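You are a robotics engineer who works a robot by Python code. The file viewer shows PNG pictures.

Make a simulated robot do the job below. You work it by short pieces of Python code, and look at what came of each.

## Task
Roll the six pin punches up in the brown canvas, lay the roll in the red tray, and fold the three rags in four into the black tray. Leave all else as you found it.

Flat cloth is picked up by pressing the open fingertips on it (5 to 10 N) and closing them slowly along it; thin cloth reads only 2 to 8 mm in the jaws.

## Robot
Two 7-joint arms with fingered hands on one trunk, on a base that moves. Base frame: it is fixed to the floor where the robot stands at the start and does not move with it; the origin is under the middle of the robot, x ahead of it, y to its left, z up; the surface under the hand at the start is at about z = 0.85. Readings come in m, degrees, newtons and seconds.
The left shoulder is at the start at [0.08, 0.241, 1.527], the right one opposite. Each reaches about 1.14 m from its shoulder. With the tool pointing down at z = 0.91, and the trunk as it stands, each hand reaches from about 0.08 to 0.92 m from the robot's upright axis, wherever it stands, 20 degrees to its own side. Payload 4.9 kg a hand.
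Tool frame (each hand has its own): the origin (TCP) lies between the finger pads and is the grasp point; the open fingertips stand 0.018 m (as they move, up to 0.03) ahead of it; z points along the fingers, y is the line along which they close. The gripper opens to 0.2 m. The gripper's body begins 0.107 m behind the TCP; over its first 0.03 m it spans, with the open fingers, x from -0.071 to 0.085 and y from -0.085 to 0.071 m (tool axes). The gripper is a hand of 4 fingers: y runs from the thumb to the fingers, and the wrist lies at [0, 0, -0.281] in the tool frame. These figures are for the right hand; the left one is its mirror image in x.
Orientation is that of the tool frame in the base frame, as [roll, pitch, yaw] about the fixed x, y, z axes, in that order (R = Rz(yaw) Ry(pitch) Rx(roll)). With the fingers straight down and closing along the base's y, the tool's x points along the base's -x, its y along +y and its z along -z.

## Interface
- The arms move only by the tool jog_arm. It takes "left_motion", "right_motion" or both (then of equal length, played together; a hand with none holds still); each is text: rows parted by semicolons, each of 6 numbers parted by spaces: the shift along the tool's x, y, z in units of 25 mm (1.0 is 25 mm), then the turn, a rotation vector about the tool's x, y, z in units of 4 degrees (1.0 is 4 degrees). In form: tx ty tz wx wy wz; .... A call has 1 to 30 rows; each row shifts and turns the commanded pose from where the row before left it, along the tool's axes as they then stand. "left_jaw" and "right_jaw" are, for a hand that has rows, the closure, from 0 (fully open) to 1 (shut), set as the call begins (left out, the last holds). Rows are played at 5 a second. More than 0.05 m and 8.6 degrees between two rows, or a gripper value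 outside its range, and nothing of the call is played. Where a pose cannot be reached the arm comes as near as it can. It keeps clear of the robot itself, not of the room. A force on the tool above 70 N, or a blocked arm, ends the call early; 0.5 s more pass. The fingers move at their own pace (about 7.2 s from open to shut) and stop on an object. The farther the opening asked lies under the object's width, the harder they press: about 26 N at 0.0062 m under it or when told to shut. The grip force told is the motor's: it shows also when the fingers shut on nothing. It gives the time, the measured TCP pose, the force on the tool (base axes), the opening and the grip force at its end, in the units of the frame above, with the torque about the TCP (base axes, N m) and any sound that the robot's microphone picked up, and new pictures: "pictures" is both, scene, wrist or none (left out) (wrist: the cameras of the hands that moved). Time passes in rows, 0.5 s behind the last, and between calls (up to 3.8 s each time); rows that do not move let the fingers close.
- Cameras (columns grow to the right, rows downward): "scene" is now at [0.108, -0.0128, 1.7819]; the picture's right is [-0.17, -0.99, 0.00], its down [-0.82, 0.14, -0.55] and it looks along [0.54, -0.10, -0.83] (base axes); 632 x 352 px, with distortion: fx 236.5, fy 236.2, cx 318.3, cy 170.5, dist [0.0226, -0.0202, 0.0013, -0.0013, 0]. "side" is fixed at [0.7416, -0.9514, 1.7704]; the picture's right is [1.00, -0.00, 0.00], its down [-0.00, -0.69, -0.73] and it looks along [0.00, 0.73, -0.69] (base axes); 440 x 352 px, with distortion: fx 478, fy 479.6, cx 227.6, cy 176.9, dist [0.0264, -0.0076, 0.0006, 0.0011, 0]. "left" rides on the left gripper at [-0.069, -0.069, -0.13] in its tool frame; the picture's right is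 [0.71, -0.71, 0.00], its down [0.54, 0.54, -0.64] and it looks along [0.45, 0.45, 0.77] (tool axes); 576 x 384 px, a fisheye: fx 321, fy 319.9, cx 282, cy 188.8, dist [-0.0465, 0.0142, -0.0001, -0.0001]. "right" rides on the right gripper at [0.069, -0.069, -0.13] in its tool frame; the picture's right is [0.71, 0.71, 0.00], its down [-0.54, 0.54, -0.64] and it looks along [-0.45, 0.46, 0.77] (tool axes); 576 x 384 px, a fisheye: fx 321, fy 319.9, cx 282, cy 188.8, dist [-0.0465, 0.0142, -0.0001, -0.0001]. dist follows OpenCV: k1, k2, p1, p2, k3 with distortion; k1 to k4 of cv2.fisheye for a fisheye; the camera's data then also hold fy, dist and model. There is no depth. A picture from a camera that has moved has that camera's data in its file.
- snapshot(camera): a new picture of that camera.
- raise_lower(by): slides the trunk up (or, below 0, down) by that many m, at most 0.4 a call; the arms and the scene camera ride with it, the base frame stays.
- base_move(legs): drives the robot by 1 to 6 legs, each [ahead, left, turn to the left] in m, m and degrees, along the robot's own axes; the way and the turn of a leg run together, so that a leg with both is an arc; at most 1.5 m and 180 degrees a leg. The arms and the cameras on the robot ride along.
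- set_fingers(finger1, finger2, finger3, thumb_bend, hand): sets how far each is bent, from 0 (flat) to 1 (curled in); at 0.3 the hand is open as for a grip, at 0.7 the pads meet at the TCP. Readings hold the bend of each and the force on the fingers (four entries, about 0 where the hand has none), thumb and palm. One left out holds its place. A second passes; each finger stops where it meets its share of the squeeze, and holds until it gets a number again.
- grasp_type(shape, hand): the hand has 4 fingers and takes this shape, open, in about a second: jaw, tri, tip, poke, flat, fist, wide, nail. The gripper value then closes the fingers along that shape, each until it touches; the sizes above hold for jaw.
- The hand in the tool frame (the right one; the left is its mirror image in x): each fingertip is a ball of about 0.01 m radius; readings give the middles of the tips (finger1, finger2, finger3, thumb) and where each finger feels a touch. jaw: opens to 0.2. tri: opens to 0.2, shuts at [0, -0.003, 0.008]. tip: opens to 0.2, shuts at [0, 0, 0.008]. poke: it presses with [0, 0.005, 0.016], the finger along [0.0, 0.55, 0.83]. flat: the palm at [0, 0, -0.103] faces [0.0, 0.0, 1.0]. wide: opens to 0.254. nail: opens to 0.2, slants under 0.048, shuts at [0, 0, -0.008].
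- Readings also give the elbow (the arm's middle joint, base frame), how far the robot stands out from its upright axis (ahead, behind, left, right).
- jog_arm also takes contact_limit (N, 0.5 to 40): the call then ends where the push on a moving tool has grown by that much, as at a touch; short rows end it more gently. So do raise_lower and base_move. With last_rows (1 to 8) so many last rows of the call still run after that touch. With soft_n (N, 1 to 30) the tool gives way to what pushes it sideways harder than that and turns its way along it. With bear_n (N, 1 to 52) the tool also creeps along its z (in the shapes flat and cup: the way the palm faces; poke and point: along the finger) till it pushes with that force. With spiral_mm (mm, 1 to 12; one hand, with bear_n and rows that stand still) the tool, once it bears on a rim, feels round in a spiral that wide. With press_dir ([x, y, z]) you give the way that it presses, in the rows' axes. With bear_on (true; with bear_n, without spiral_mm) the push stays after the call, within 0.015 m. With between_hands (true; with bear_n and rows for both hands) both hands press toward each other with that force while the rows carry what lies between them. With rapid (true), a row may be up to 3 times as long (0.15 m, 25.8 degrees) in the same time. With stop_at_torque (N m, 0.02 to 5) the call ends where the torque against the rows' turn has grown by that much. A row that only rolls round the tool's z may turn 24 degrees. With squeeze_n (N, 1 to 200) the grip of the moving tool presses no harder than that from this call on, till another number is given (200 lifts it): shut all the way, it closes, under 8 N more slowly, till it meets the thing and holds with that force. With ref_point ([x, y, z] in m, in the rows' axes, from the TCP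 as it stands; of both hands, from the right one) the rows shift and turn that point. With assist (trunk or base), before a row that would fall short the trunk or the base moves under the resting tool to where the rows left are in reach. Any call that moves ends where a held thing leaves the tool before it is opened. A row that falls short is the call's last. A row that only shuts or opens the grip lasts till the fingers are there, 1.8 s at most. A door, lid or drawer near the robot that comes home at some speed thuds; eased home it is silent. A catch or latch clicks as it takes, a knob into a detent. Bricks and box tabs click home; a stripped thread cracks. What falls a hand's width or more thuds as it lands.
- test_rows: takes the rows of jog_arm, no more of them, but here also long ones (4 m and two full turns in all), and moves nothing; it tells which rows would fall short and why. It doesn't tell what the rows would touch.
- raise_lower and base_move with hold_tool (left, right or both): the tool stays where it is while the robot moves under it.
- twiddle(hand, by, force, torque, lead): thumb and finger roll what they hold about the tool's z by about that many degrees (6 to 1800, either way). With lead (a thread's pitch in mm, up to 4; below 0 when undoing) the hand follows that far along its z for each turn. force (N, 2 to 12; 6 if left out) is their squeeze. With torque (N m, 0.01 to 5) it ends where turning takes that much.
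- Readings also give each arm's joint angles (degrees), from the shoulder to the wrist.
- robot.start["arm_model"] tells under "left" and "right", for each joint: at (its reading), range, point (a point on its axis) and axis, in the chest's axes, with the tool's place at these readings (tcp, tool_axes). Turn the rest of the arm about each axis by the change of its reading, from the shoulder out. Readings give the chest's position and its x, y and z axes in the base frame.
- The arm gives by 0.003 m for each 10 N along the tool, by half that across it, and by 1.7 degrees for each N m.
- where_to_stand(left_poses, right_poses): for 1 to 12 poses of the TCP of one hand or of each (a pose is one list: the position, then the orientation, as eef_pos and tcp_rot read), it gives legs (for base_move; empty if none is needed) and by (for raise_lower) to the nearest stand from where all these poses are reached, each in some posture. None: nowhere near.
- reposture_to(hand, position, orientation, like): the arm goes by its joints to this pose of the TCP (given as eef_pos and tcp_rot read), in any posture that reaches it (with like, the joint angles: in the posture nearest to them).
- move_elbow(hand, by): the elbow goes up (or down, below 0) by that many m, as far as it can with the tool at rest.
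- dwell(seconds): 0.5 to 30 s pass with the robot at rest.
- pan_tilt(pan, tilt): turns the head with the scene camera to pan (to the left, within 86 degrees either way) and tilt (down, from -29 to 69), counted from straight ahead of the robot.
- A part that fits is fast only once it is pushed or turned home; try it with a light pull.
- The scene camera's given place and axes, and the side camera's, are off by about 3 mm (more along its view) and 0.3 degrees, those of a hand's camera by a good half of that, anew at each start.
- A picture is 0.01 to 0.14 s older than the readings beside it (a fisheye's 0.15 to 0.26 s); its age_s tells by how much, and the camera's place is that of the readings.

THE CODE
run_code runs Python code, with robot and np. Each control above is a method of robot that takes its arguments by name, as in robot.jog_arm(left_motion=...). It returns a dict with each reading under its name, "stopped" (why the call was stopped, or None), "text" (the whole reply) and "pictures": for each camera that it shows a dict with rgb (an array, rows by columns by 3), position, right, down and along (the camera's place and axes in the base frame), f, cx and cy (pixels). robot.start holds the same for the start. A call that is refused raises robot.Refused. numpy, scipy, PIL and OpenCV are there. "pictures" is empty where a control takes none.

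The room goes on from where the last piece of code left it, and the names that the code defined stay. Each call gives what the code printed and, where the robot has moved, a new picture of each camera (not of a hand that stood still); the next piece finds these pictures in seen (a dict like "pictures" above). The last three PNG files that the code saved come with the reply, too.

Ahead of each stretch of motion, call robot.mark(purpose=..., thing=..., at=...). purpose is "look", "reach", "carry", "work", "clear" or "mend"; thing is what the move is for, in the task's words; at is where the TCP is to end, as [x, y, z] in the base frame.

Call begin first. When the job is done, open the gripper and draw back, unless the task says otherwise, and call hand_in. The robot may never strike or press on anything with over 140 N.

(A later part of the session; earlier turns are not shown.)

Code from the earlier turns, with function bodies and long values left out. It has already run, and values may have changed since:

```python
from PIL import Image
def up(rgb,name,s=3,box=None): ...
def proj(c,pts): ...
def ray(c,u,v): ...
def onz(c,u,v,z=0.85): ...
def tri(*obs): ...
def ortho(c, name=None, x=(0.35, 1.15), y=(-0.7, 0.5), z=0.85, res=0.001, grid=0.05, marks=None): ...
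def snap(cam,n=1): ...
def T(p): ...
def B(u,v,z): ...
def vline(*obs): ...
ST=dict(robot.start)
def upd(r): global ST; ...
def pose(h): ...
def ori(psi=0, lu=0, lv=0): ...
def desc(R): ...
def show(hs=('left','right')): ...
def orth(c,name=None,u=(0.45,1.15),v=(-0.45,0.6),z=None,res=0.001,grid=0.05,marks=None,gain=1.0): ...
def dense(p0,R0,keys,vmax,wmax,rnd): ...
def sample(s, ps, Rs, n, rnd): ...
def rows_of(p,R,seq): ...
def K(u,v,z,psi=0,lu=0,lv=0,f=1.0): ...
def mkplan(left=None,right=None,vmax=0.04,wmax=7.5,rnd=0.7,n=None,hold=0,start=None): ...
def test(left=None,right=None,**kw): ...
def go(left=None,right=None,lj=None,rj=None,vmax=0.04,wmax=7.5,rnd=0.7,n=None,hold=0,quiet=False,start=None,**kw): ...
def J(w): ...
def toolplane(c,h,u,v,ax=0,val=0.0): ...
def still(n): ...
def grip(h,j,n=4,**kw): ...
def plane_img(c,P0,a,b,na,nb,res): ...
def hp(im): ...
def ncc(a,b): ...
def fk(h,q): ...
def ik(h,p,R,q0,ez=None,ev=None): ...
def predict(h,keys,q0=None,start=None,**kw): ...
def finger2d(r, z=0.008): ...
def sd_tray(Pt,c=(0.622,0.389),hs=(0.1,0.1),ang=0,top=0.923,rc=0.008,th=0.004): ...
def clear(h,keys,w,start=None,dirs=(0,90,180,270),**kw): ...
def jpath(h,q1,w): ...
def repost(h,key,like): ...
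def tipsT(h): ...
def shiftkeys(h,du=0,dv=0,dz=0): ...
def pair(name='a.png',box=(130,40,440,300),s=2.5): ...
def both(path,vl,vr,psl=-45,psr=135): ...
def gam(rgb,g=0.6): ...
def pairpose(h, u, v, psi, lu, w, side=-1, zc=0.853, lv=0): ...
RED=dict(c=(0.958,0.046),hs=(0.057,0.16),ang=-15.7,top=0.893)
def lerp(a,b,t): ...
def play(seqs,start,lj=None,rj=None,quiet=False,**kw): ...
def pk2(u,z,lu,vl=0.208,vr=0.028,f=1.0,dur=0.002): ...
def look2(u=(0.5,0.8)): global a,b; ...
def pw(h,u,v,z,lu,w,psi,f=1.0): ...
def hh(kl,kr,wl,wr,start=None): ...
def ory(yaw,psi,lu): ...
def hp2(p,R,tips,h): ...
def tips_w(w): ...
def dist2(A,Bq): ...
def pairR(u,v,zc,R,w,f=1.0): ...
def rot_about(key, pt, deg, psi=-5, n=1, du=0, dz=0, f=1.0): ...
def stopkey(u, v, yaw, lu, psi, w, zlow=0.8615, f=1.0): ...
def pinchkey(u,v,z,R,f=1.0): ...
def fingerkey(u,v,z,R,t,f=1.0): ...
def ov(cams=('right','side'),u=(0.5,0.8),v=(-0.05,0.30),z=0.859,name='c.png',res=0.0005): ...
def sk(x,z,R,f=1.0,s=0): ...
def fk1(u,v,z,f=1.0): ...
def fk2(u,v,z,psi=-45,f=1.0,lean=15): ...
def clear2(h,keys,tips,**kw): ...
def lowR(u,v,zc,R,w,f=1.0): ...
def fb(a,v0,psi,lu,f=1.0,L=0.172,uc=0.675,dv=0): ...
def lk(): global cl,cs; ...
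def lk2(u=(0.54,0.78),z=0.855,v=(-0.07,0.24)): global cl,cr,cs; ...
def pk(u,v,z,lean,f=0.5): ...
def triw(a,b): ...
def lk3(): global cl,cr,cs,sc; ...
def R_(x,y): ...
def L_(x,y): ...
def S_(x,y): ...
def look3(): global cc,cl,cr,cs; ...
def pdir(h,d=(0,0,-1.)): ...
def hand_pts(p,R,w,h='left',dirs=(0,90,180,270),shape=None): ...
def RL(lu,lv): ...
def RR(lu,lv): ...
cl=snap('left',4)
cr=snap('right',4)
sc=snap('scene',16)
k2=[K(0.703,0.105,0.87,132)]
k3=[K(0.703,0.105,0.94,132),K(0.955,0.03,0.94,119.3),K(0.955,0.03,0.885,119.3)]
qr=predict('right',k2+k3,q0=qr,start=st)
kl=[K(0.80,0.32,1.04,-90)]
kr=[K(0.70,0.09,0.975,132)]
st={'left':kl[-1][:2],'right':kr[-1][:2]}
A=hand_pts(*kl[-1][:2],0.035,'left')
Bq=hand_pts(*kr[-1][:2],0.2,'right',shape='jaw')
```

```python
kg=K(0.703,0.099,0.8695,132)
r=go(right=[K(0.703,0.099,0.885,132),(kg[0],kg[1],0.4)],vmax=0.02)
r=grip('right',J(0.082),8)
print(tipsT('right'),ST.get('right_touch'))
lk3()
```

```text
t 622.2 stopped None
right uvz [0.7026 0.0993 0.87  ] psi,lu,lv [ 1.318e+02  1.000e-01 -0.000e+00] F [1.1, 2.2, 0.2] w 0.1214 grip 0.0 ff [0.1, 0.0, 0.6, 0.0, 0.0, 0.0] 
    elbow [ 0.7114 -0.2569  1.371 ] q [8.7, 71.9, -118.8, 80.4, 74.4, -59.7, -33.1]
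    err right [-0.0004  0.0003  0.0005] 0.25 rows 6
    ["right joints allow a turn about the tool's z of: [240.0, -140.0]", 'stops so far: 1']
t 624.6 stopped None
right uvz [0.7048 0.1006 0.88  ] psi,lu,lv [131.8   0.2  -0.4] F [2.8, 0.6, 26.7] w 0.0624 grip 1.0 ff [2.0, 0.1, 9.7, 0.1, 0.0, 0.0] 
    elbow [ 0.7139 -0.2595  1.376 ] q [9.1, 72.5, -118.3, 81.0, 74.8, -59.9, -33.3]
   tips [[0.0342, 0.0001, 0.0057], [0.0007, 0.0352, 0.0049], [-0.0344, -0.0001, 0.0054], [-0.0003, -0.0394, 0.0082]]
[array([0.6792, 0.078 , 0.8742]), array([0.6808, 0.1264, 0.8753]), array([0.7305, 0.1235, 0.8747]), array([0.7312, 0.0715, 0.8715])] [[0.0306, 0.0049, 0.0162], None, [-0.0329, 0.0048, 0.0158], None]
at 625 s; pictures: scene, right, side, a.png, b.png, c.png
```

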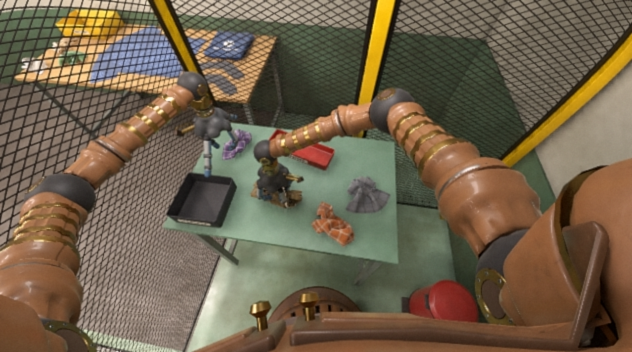

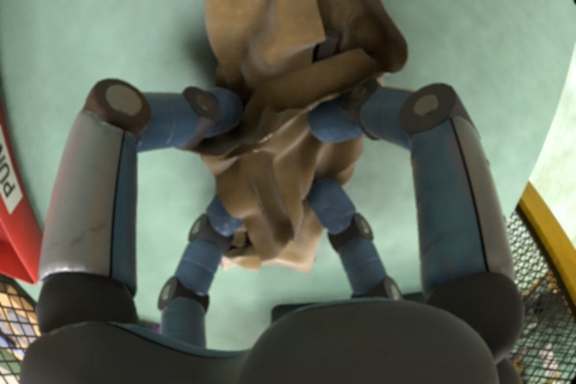

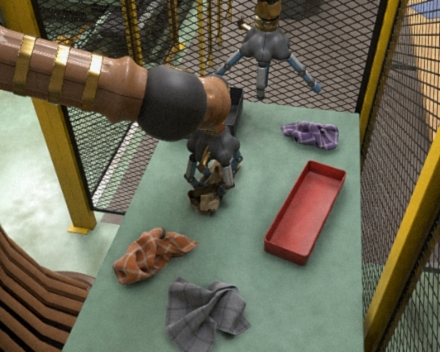

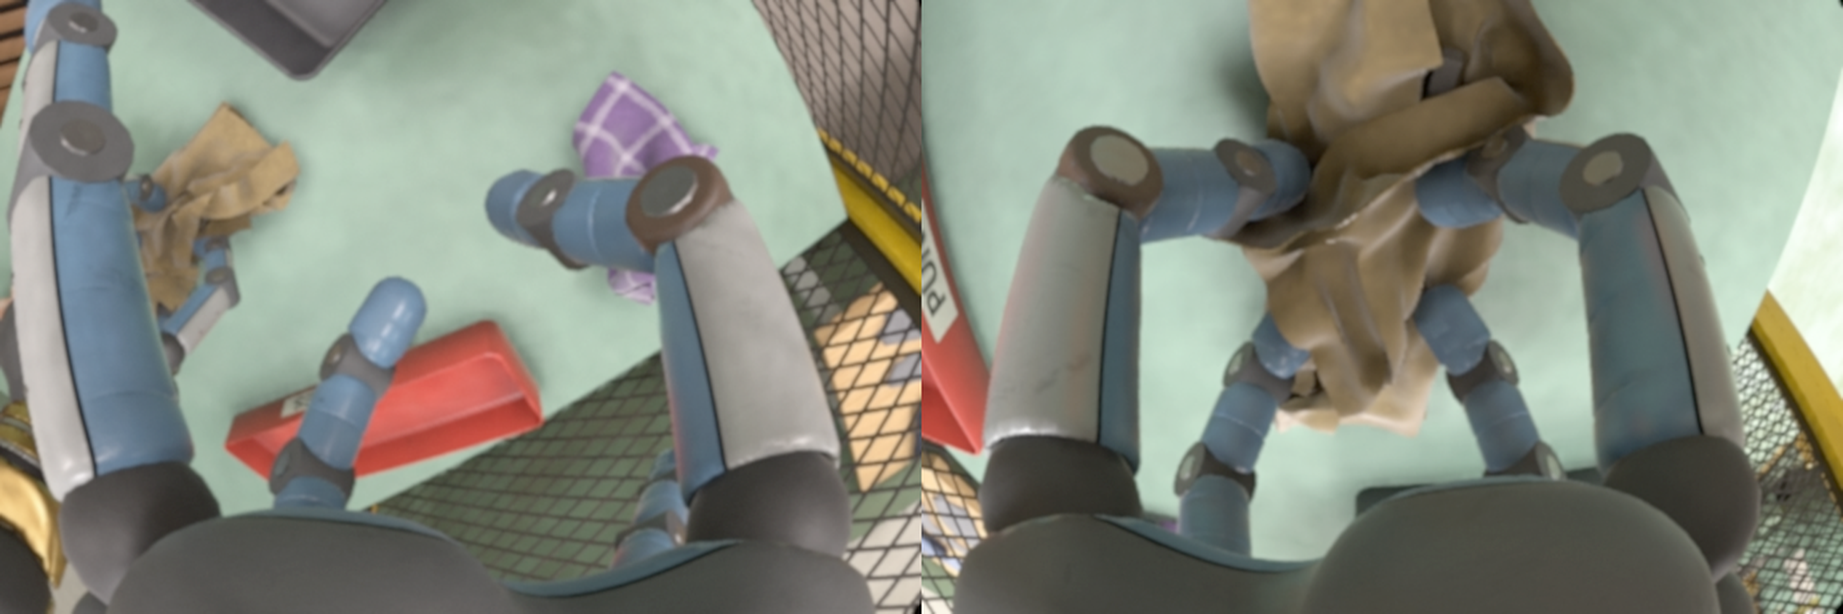

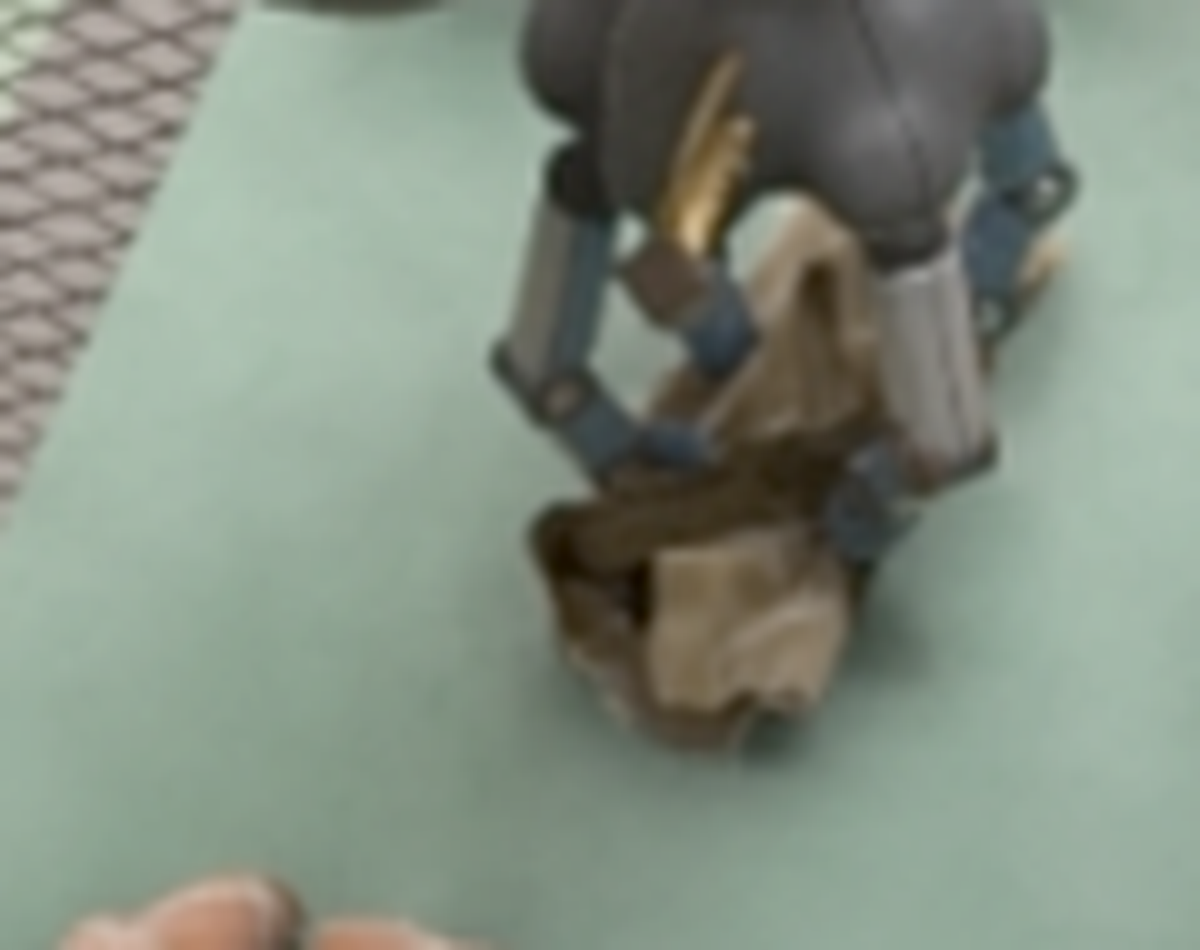

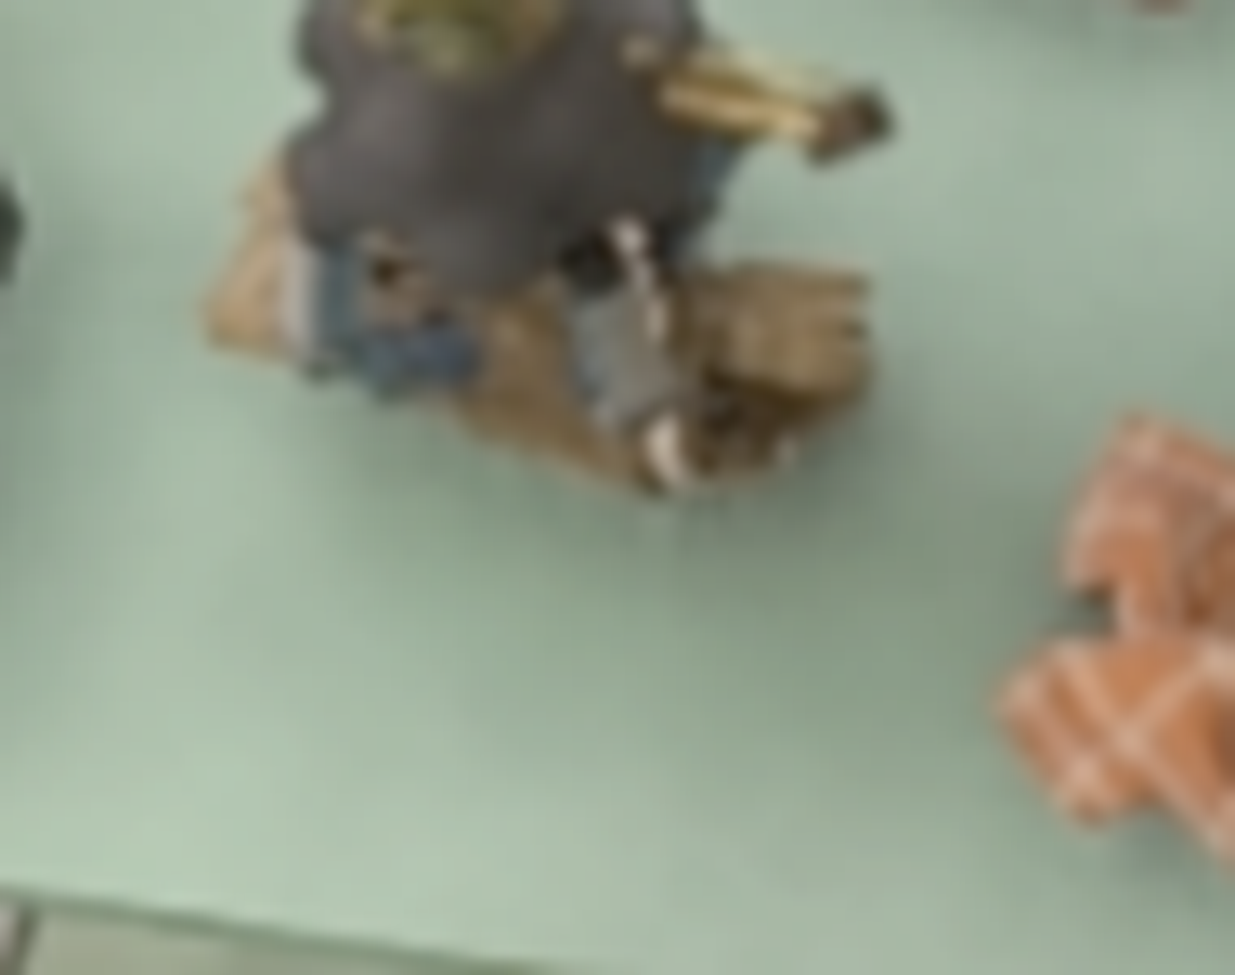

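```python
print(ST['text'])
cr=snap('right',5);cl=snap('left',5);cs=snap('side',12);sc=snap('scene',16)
up(gam(cr['rgb'],0.6),'a.png',4,(140,0,440,290))
up(gam(cl['rgb'],0.6),'b.png',7,(60,50,210,225))
Image.fromarray(np.hstack([orth(c,None,u=(0.62,0.80),v=(-0.04,0.28),z=0.86,res=0.0005,gain=1.4,grid=0.02,marks=tipsT('right')) for c in (cl,cr,cs)])).save('c.png')
```

```text
t: 624.6
left_eef_pos: [0.8434, 0.1717, 1.0404]
left_tcp_rot: [-179.9, 0.3, -10.2]
left_wrist_force: [-0.2, -2.5, 0.8]
left_mean force: [-1.14, -1.63, 0.03]
left_torque: [0.59, 0.11, 0.06]
left_gripper_width: 0.0353
left_finger_force: 0.0
left_shape: tip
left_bend: [0.0, 0.63, 0.0, 0.63]
left_finger forces: [0.1, 0.1, 0.0, 0.0, 0.0, 0.0]
left_fingertips: [[-0.1432, -0.0002, -0.0103], [-0.0004, 0.0285, 0.0079], [0.1459, 0.0004, -0.013], [-0.0002, -0.0271, 0.0076]]
left_joint angles: [41.3, 63.3, -83.7, 81.0, 62.4, -91.7, -70.2]
left_elbow: [0.464, 0.344, 1.332]
right_eef_pos: [0.7114, -0.027, 0.88]
right_tcp_rot: [179.6, 0.1, -148.5]
right_wrist_force: [2.8, 0.6, 26.7]
right_mean force: [1.3, 0.85, 13.93]
right_torque: [0.19, 0.41, 0.14]
right_gripper_width: 0.0624
right_finger_force: 1.0
right_shape: jaw
right_bend: [0.61, 0.61, 0.61, 0.57]
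right_finger forces: [2.0, 0.1, 9.7, 0.1, 0.0, 0.0]
right_fingertips: [[0.0342, 0.0001, 0.0057], [0.0007, 0.0352, 0.0049], [-0.0344, -0.0001, 0.0054], [-0.0003, -0.0394, 0.0082]]
right_touch: [[0.0306, 0.0049, 0.0162], -, [-0.0329, 0.0048, 0.0158], -]
right_joint angles: [9.1, 72.5, -118.3, 81.0, 74.8, -59.9, -33.3]
right_elbow: [0.656, -0.383, 1.376]
right joints allow a turn about the tool's z of: [240.0, -140.0]
trunk travel left (down, up): [-0.547, 0.293]
robot x, y, heading: [0.122, -0.1845, 7.9]
stands out: [0.92, 0.3, 0.57, 0.36]
chest position: [0.1284, -0.1793, 1.5292]
chest axes: [[0.9909, 0.1347, -0.0037], [-0.1347, 0.9909, -0.0009], [0.0036, 0.0014, 1.0]]
head pan, tilt: [-9.9, 56.3]
stops so far: 1
at 625 s; pictures: a.png, b.png, c.png
```

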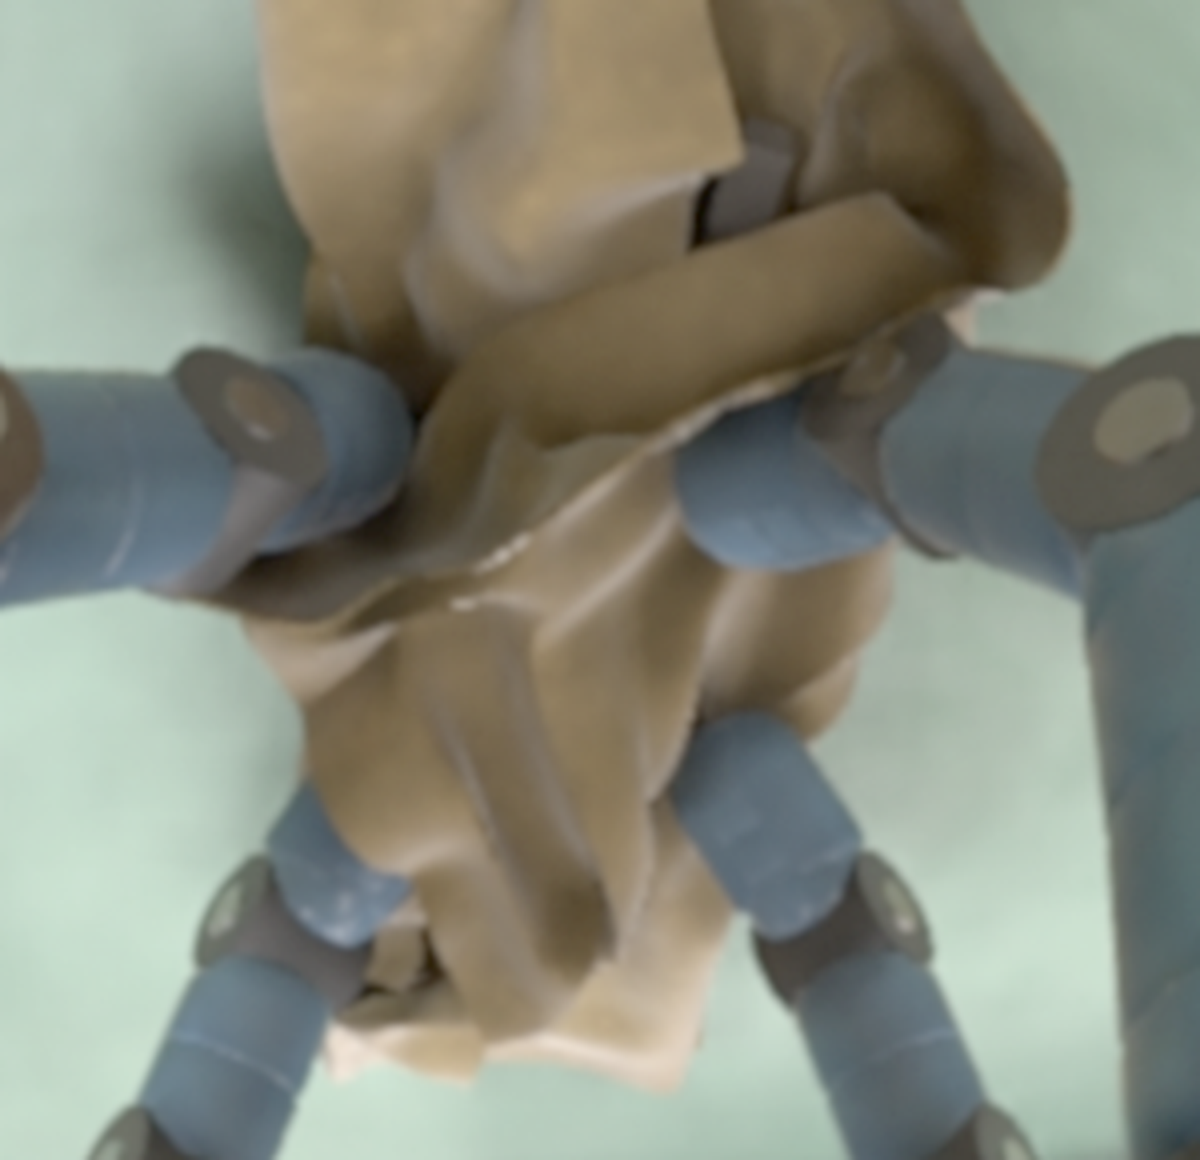

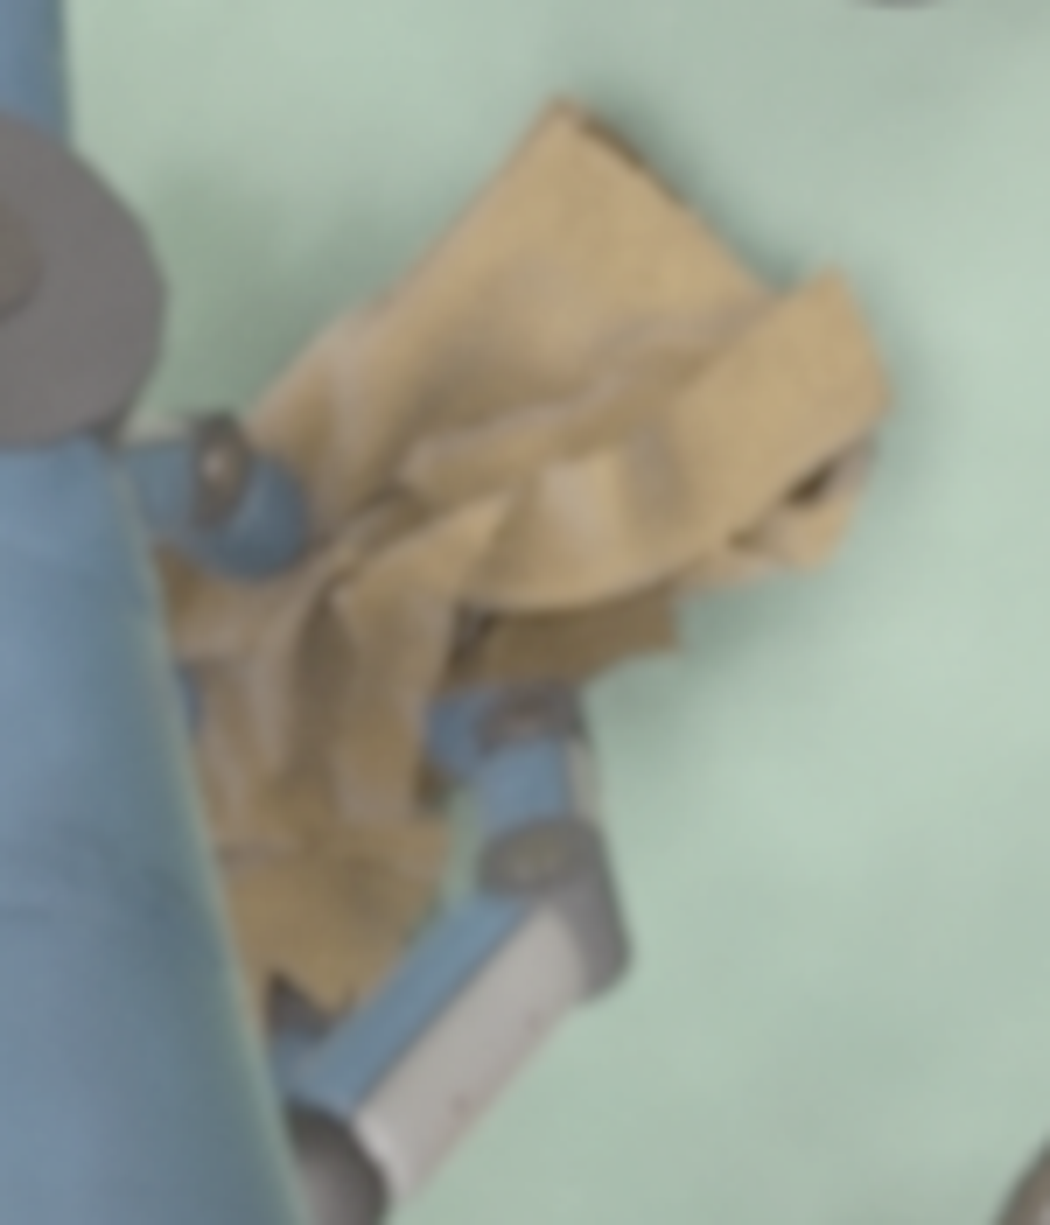

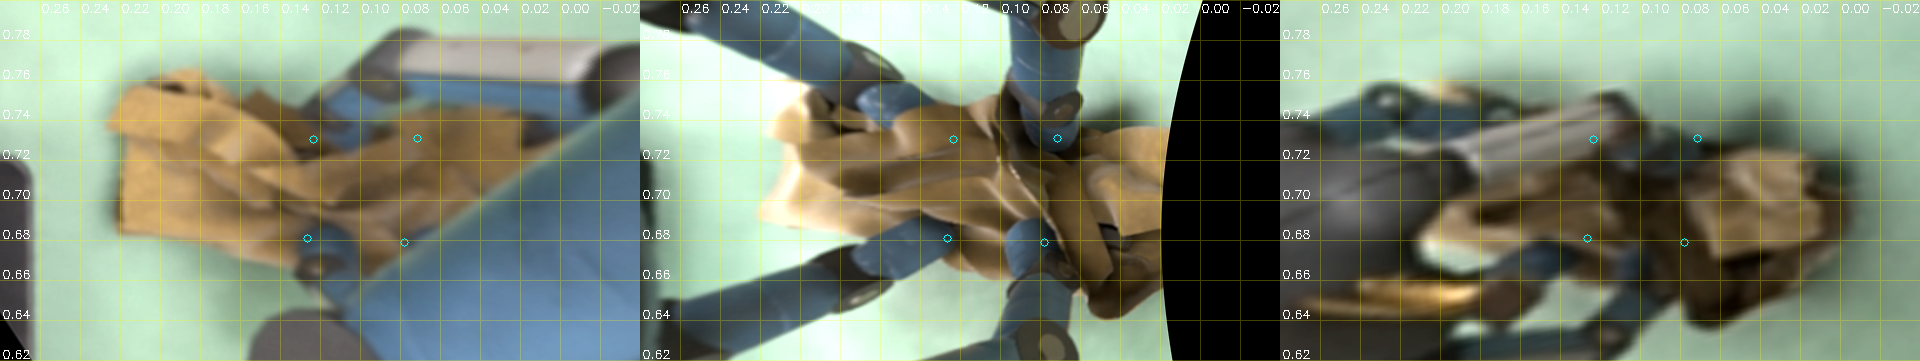

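```python
r=upd(robot.dwell(seconds=0.5));show(('right',))
print(ST['right_fingertips'],ST['right_bend'],ST['right_touch'],ST['right_mean force'])
print(tipsT('right'))
cr=snap('right',5);up(gam(cr['rgb'],0.6),'a.png',3,(140,0,440,290))
```

```text
t 625.8 stopped None
right uvz [0.7053 0.1004 0.8799] psi,lu,lv [131.7   0.2  -0.5] F [4.8, 0.5, 26.1] w 0.062 grip 0.8 ff [2.1, 0.1, 11.3, 0.0, 0.0, 0.1] 
    elbow [ 0.7141 -0.2605  1.376 ] q [9.2, 72.5, -118.3, 81.1, 74.7, -59.8, -33.3]
[[0.0331, -0.0011, 0.0045], [0.0007, 0.0355, 0.0061], [-0.0344, -0.0001, 0.0054], [-0.0003, -0.0394, 0.0082]] [0.62, 0.6, 0.61, 0.57] [[0.0305, 0.0048, 0.0156], None, [-0.0323, 0.006, 0.0154], None] [4.63, 0.56, 26.24]
[array([0.6813, 0.0776, 0.8753]), array([0.6812, 0.1265, 0.8741]), array([0.731 , 0.1233, 0.8746]), array([0.7317, 0.0713, 0.8714])]
at 626 s; pictures: scene, side, a.png
```

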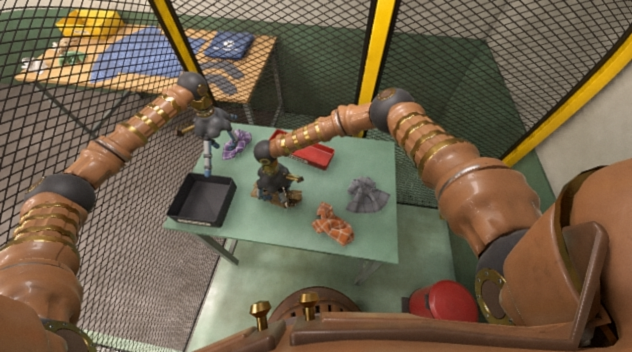

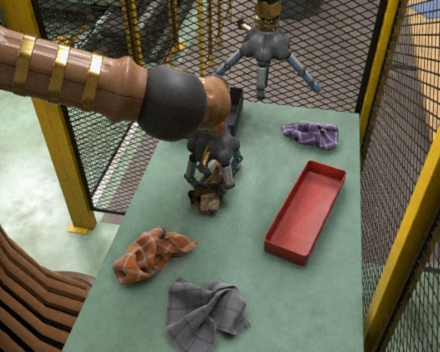

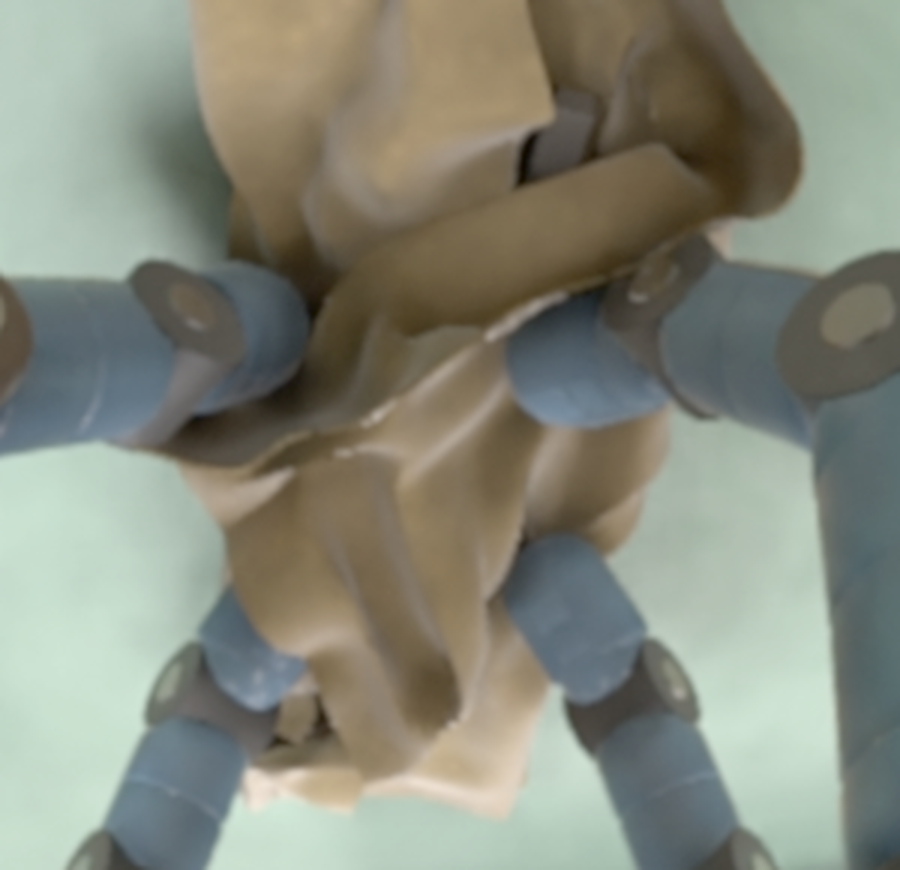

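```python
robot.mark(purpose='mend',thing='canvas roll',at=[float(x) for x in B(0.704,0.10,0.88)])
kg2=K(0.704,0.0995,0.8735,132)
r=go(right=[kg2],rj=1.0,n=3,hold=4,start={'right':kg[:2]})
print(ST['right_fingertips'],ST['right_bend'],ST['right_touch'],ST['right_mean force'])
print(tipsT('right'))
lk3()
```

```text
t 627.8 stopped None
right uvz [0.7051 0.0995 0.8778] psi,lu,lv [ 1.318e+02  1.000e-01 -0.000e+00] F [-0.7, -0.6, 10.5] w 0.0406 grip 5.1 ff [0.1, 0.0, 0.8, 0.0, 1.4, 0.0] 
    elbow [ 0.7137 -0.2585  1.375 ] q [9.0, 72.4, -118.4, 80.9, 74.8, -60.2, -33.3]
    err right [ 0.0011 -0.      0.0043] 0.25 rows 7
    ["right joints allow a turn about the tool's z of: [240.0, -140.0]", 'stops so far: 1']
[[0.0198, 0.0012, 0.0026], [-0.0011, 0.0177, 0.0018], [-0.0186, 0.0001, 0.0034], [0.0002, -0.0251, 0.0063]] [0.68, 0.69, 0.68, 0.62] [None, None, [-0.0151, -0.0028, 0.0142], [0.0066, -0.0247, 0.0175]] [-0.65, 0.78, 8.56]
[array([0.6895, 0.0872, 0.8752]), array([0.6941, 0.1134, 0.876 ]), array([0.7189, 0.1119, 0.8744]), array([0.7216, 0.0806, 0.8715])]
at 628 s; pictures: scene, right, side, a.png, b.png, c.png
```

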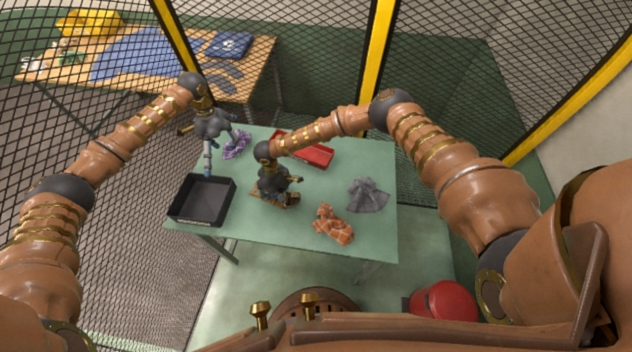

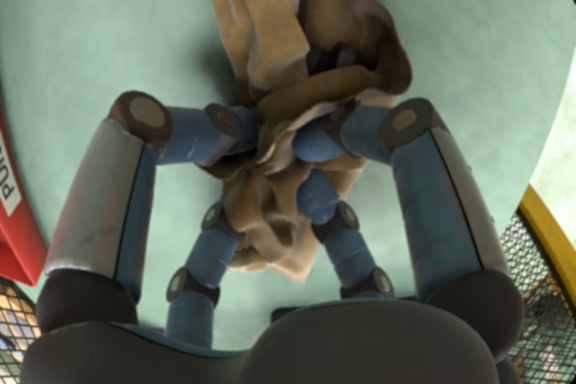

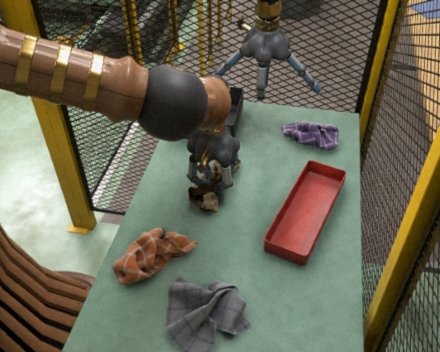

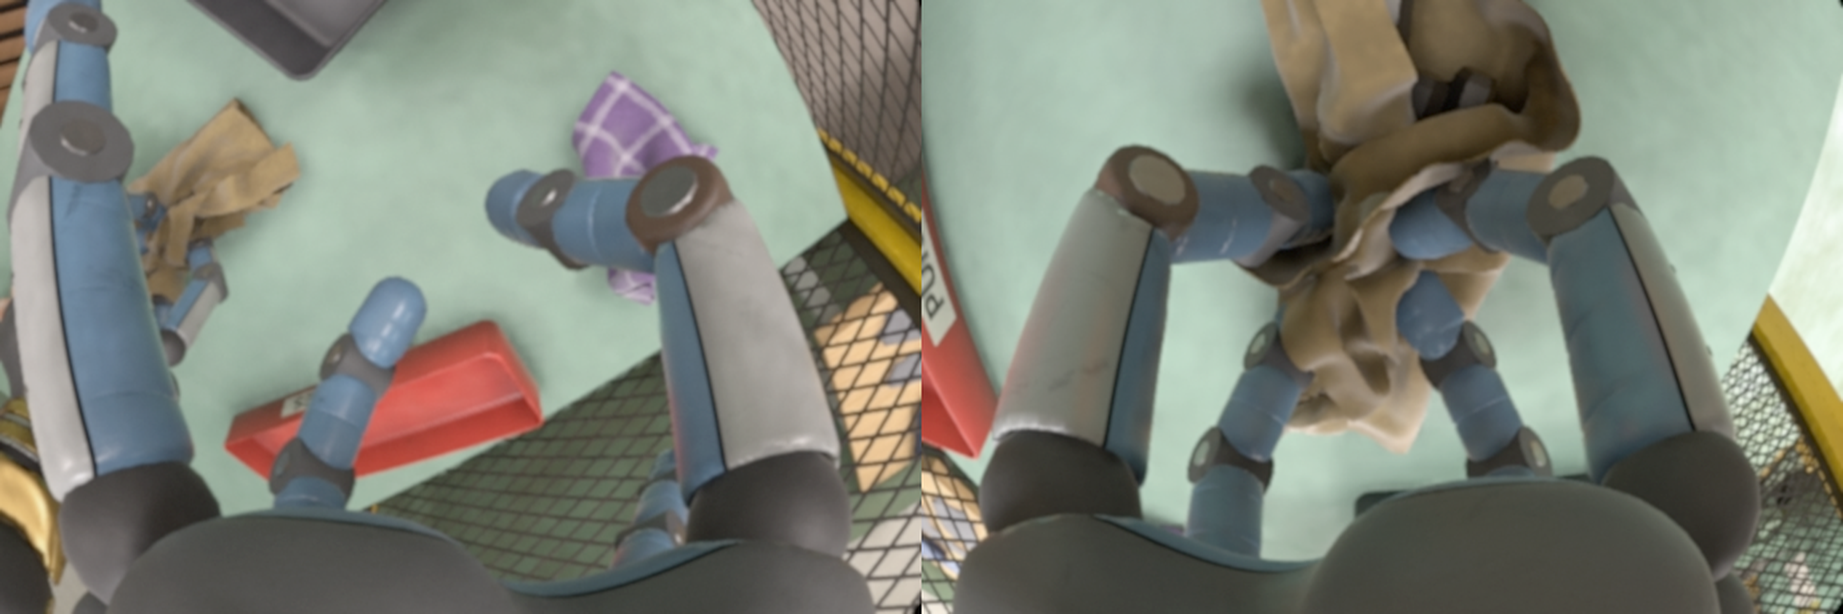

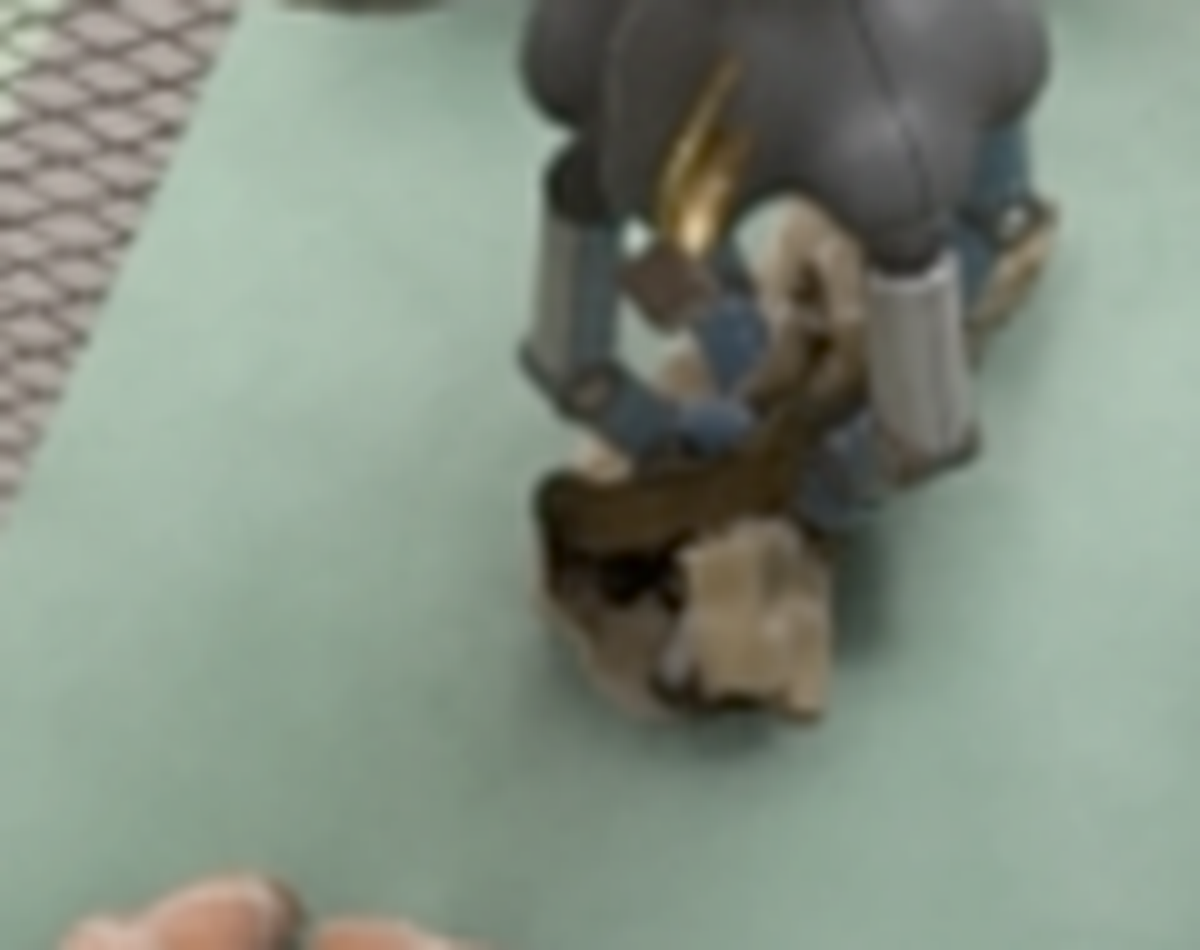

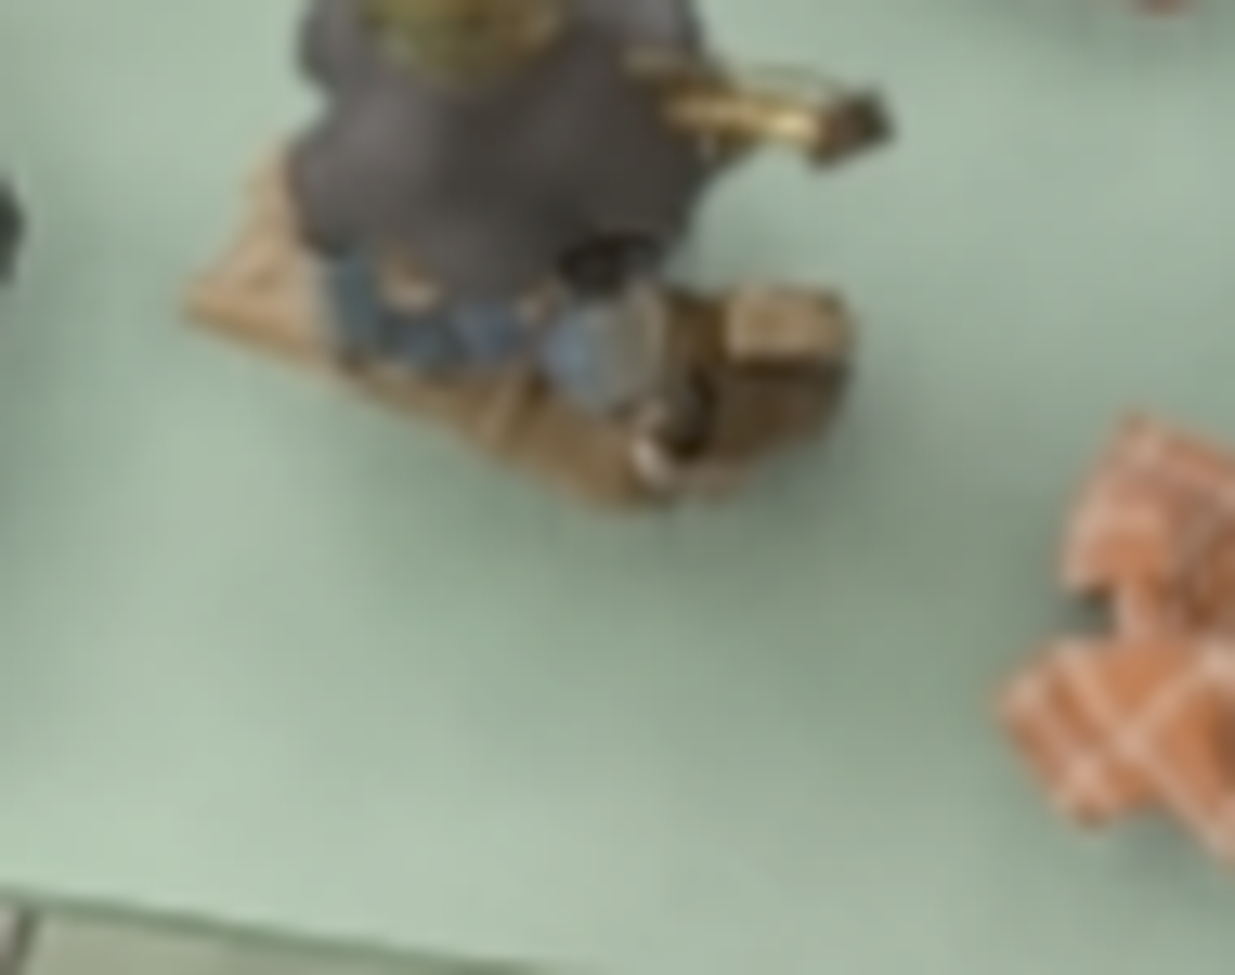

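```python
robot.mark(purpose='carry',thing='canvas roll',at=[float(x) for x in B(0.70,0.10,0.90)])
r=go(right=[K(0.701,0.099,0.90,132)],n=12,hold=3,start={'right':kg2[:2]})
print(ST['right_fingertips'],ST['right_bend'],ST['right_touch'],ST['right_mean force'],ST['right_torque'])
print(tipsT('right'))
lk3()
```

```text
t 631.2 stopped None
right uvz [0.7009 0.0992 0.9001] psi,lu,lv [1.318e+02 2.000e-01 1.000e-01] F [-0.6, 2.5, -2.5] w 0.0228 grip 14.5 ff [0.1, 0.1, 0.0, 0.0, 0.0, 0.0] 
    elbow [ 0.7189 -0.2647  1.387 ] q [10.0, 73.9, -117.4, 84.2, 74.7, -62.0, -31.7]
    err right [-0.0001  0.0002  0.0001] 0.3 rows 15
    ["right joints allow a turn about the tool's z of: [240.0, -140.0]", 'stops so far: 1']
[[0.0127, 0.0003, 0.0038], [0.0, 0.0132, 0.0041], [-0.0128, 0.0, 0.0046], [-0.0007, -0.0148, 0.0053]] [0.71, 0.7, 0.71, 0.66] [None, None, [-0.0151, -0.0028, 0.0142], [0.0066, -0.0247, 0.0175]] [-0.46, 2.24, -2.27] [-0.31, -0.13, -0.05]
[array([0.6912, 0.091 , 0.8963]), array([0.692, 0.109, 0.896]), array([0.7104, 0.1077, 0.8955]), array([0.7112, 0.0886, 0.8948])]
at 631 s; pictures: scene, right, side, a.png, b.png, c.png
```

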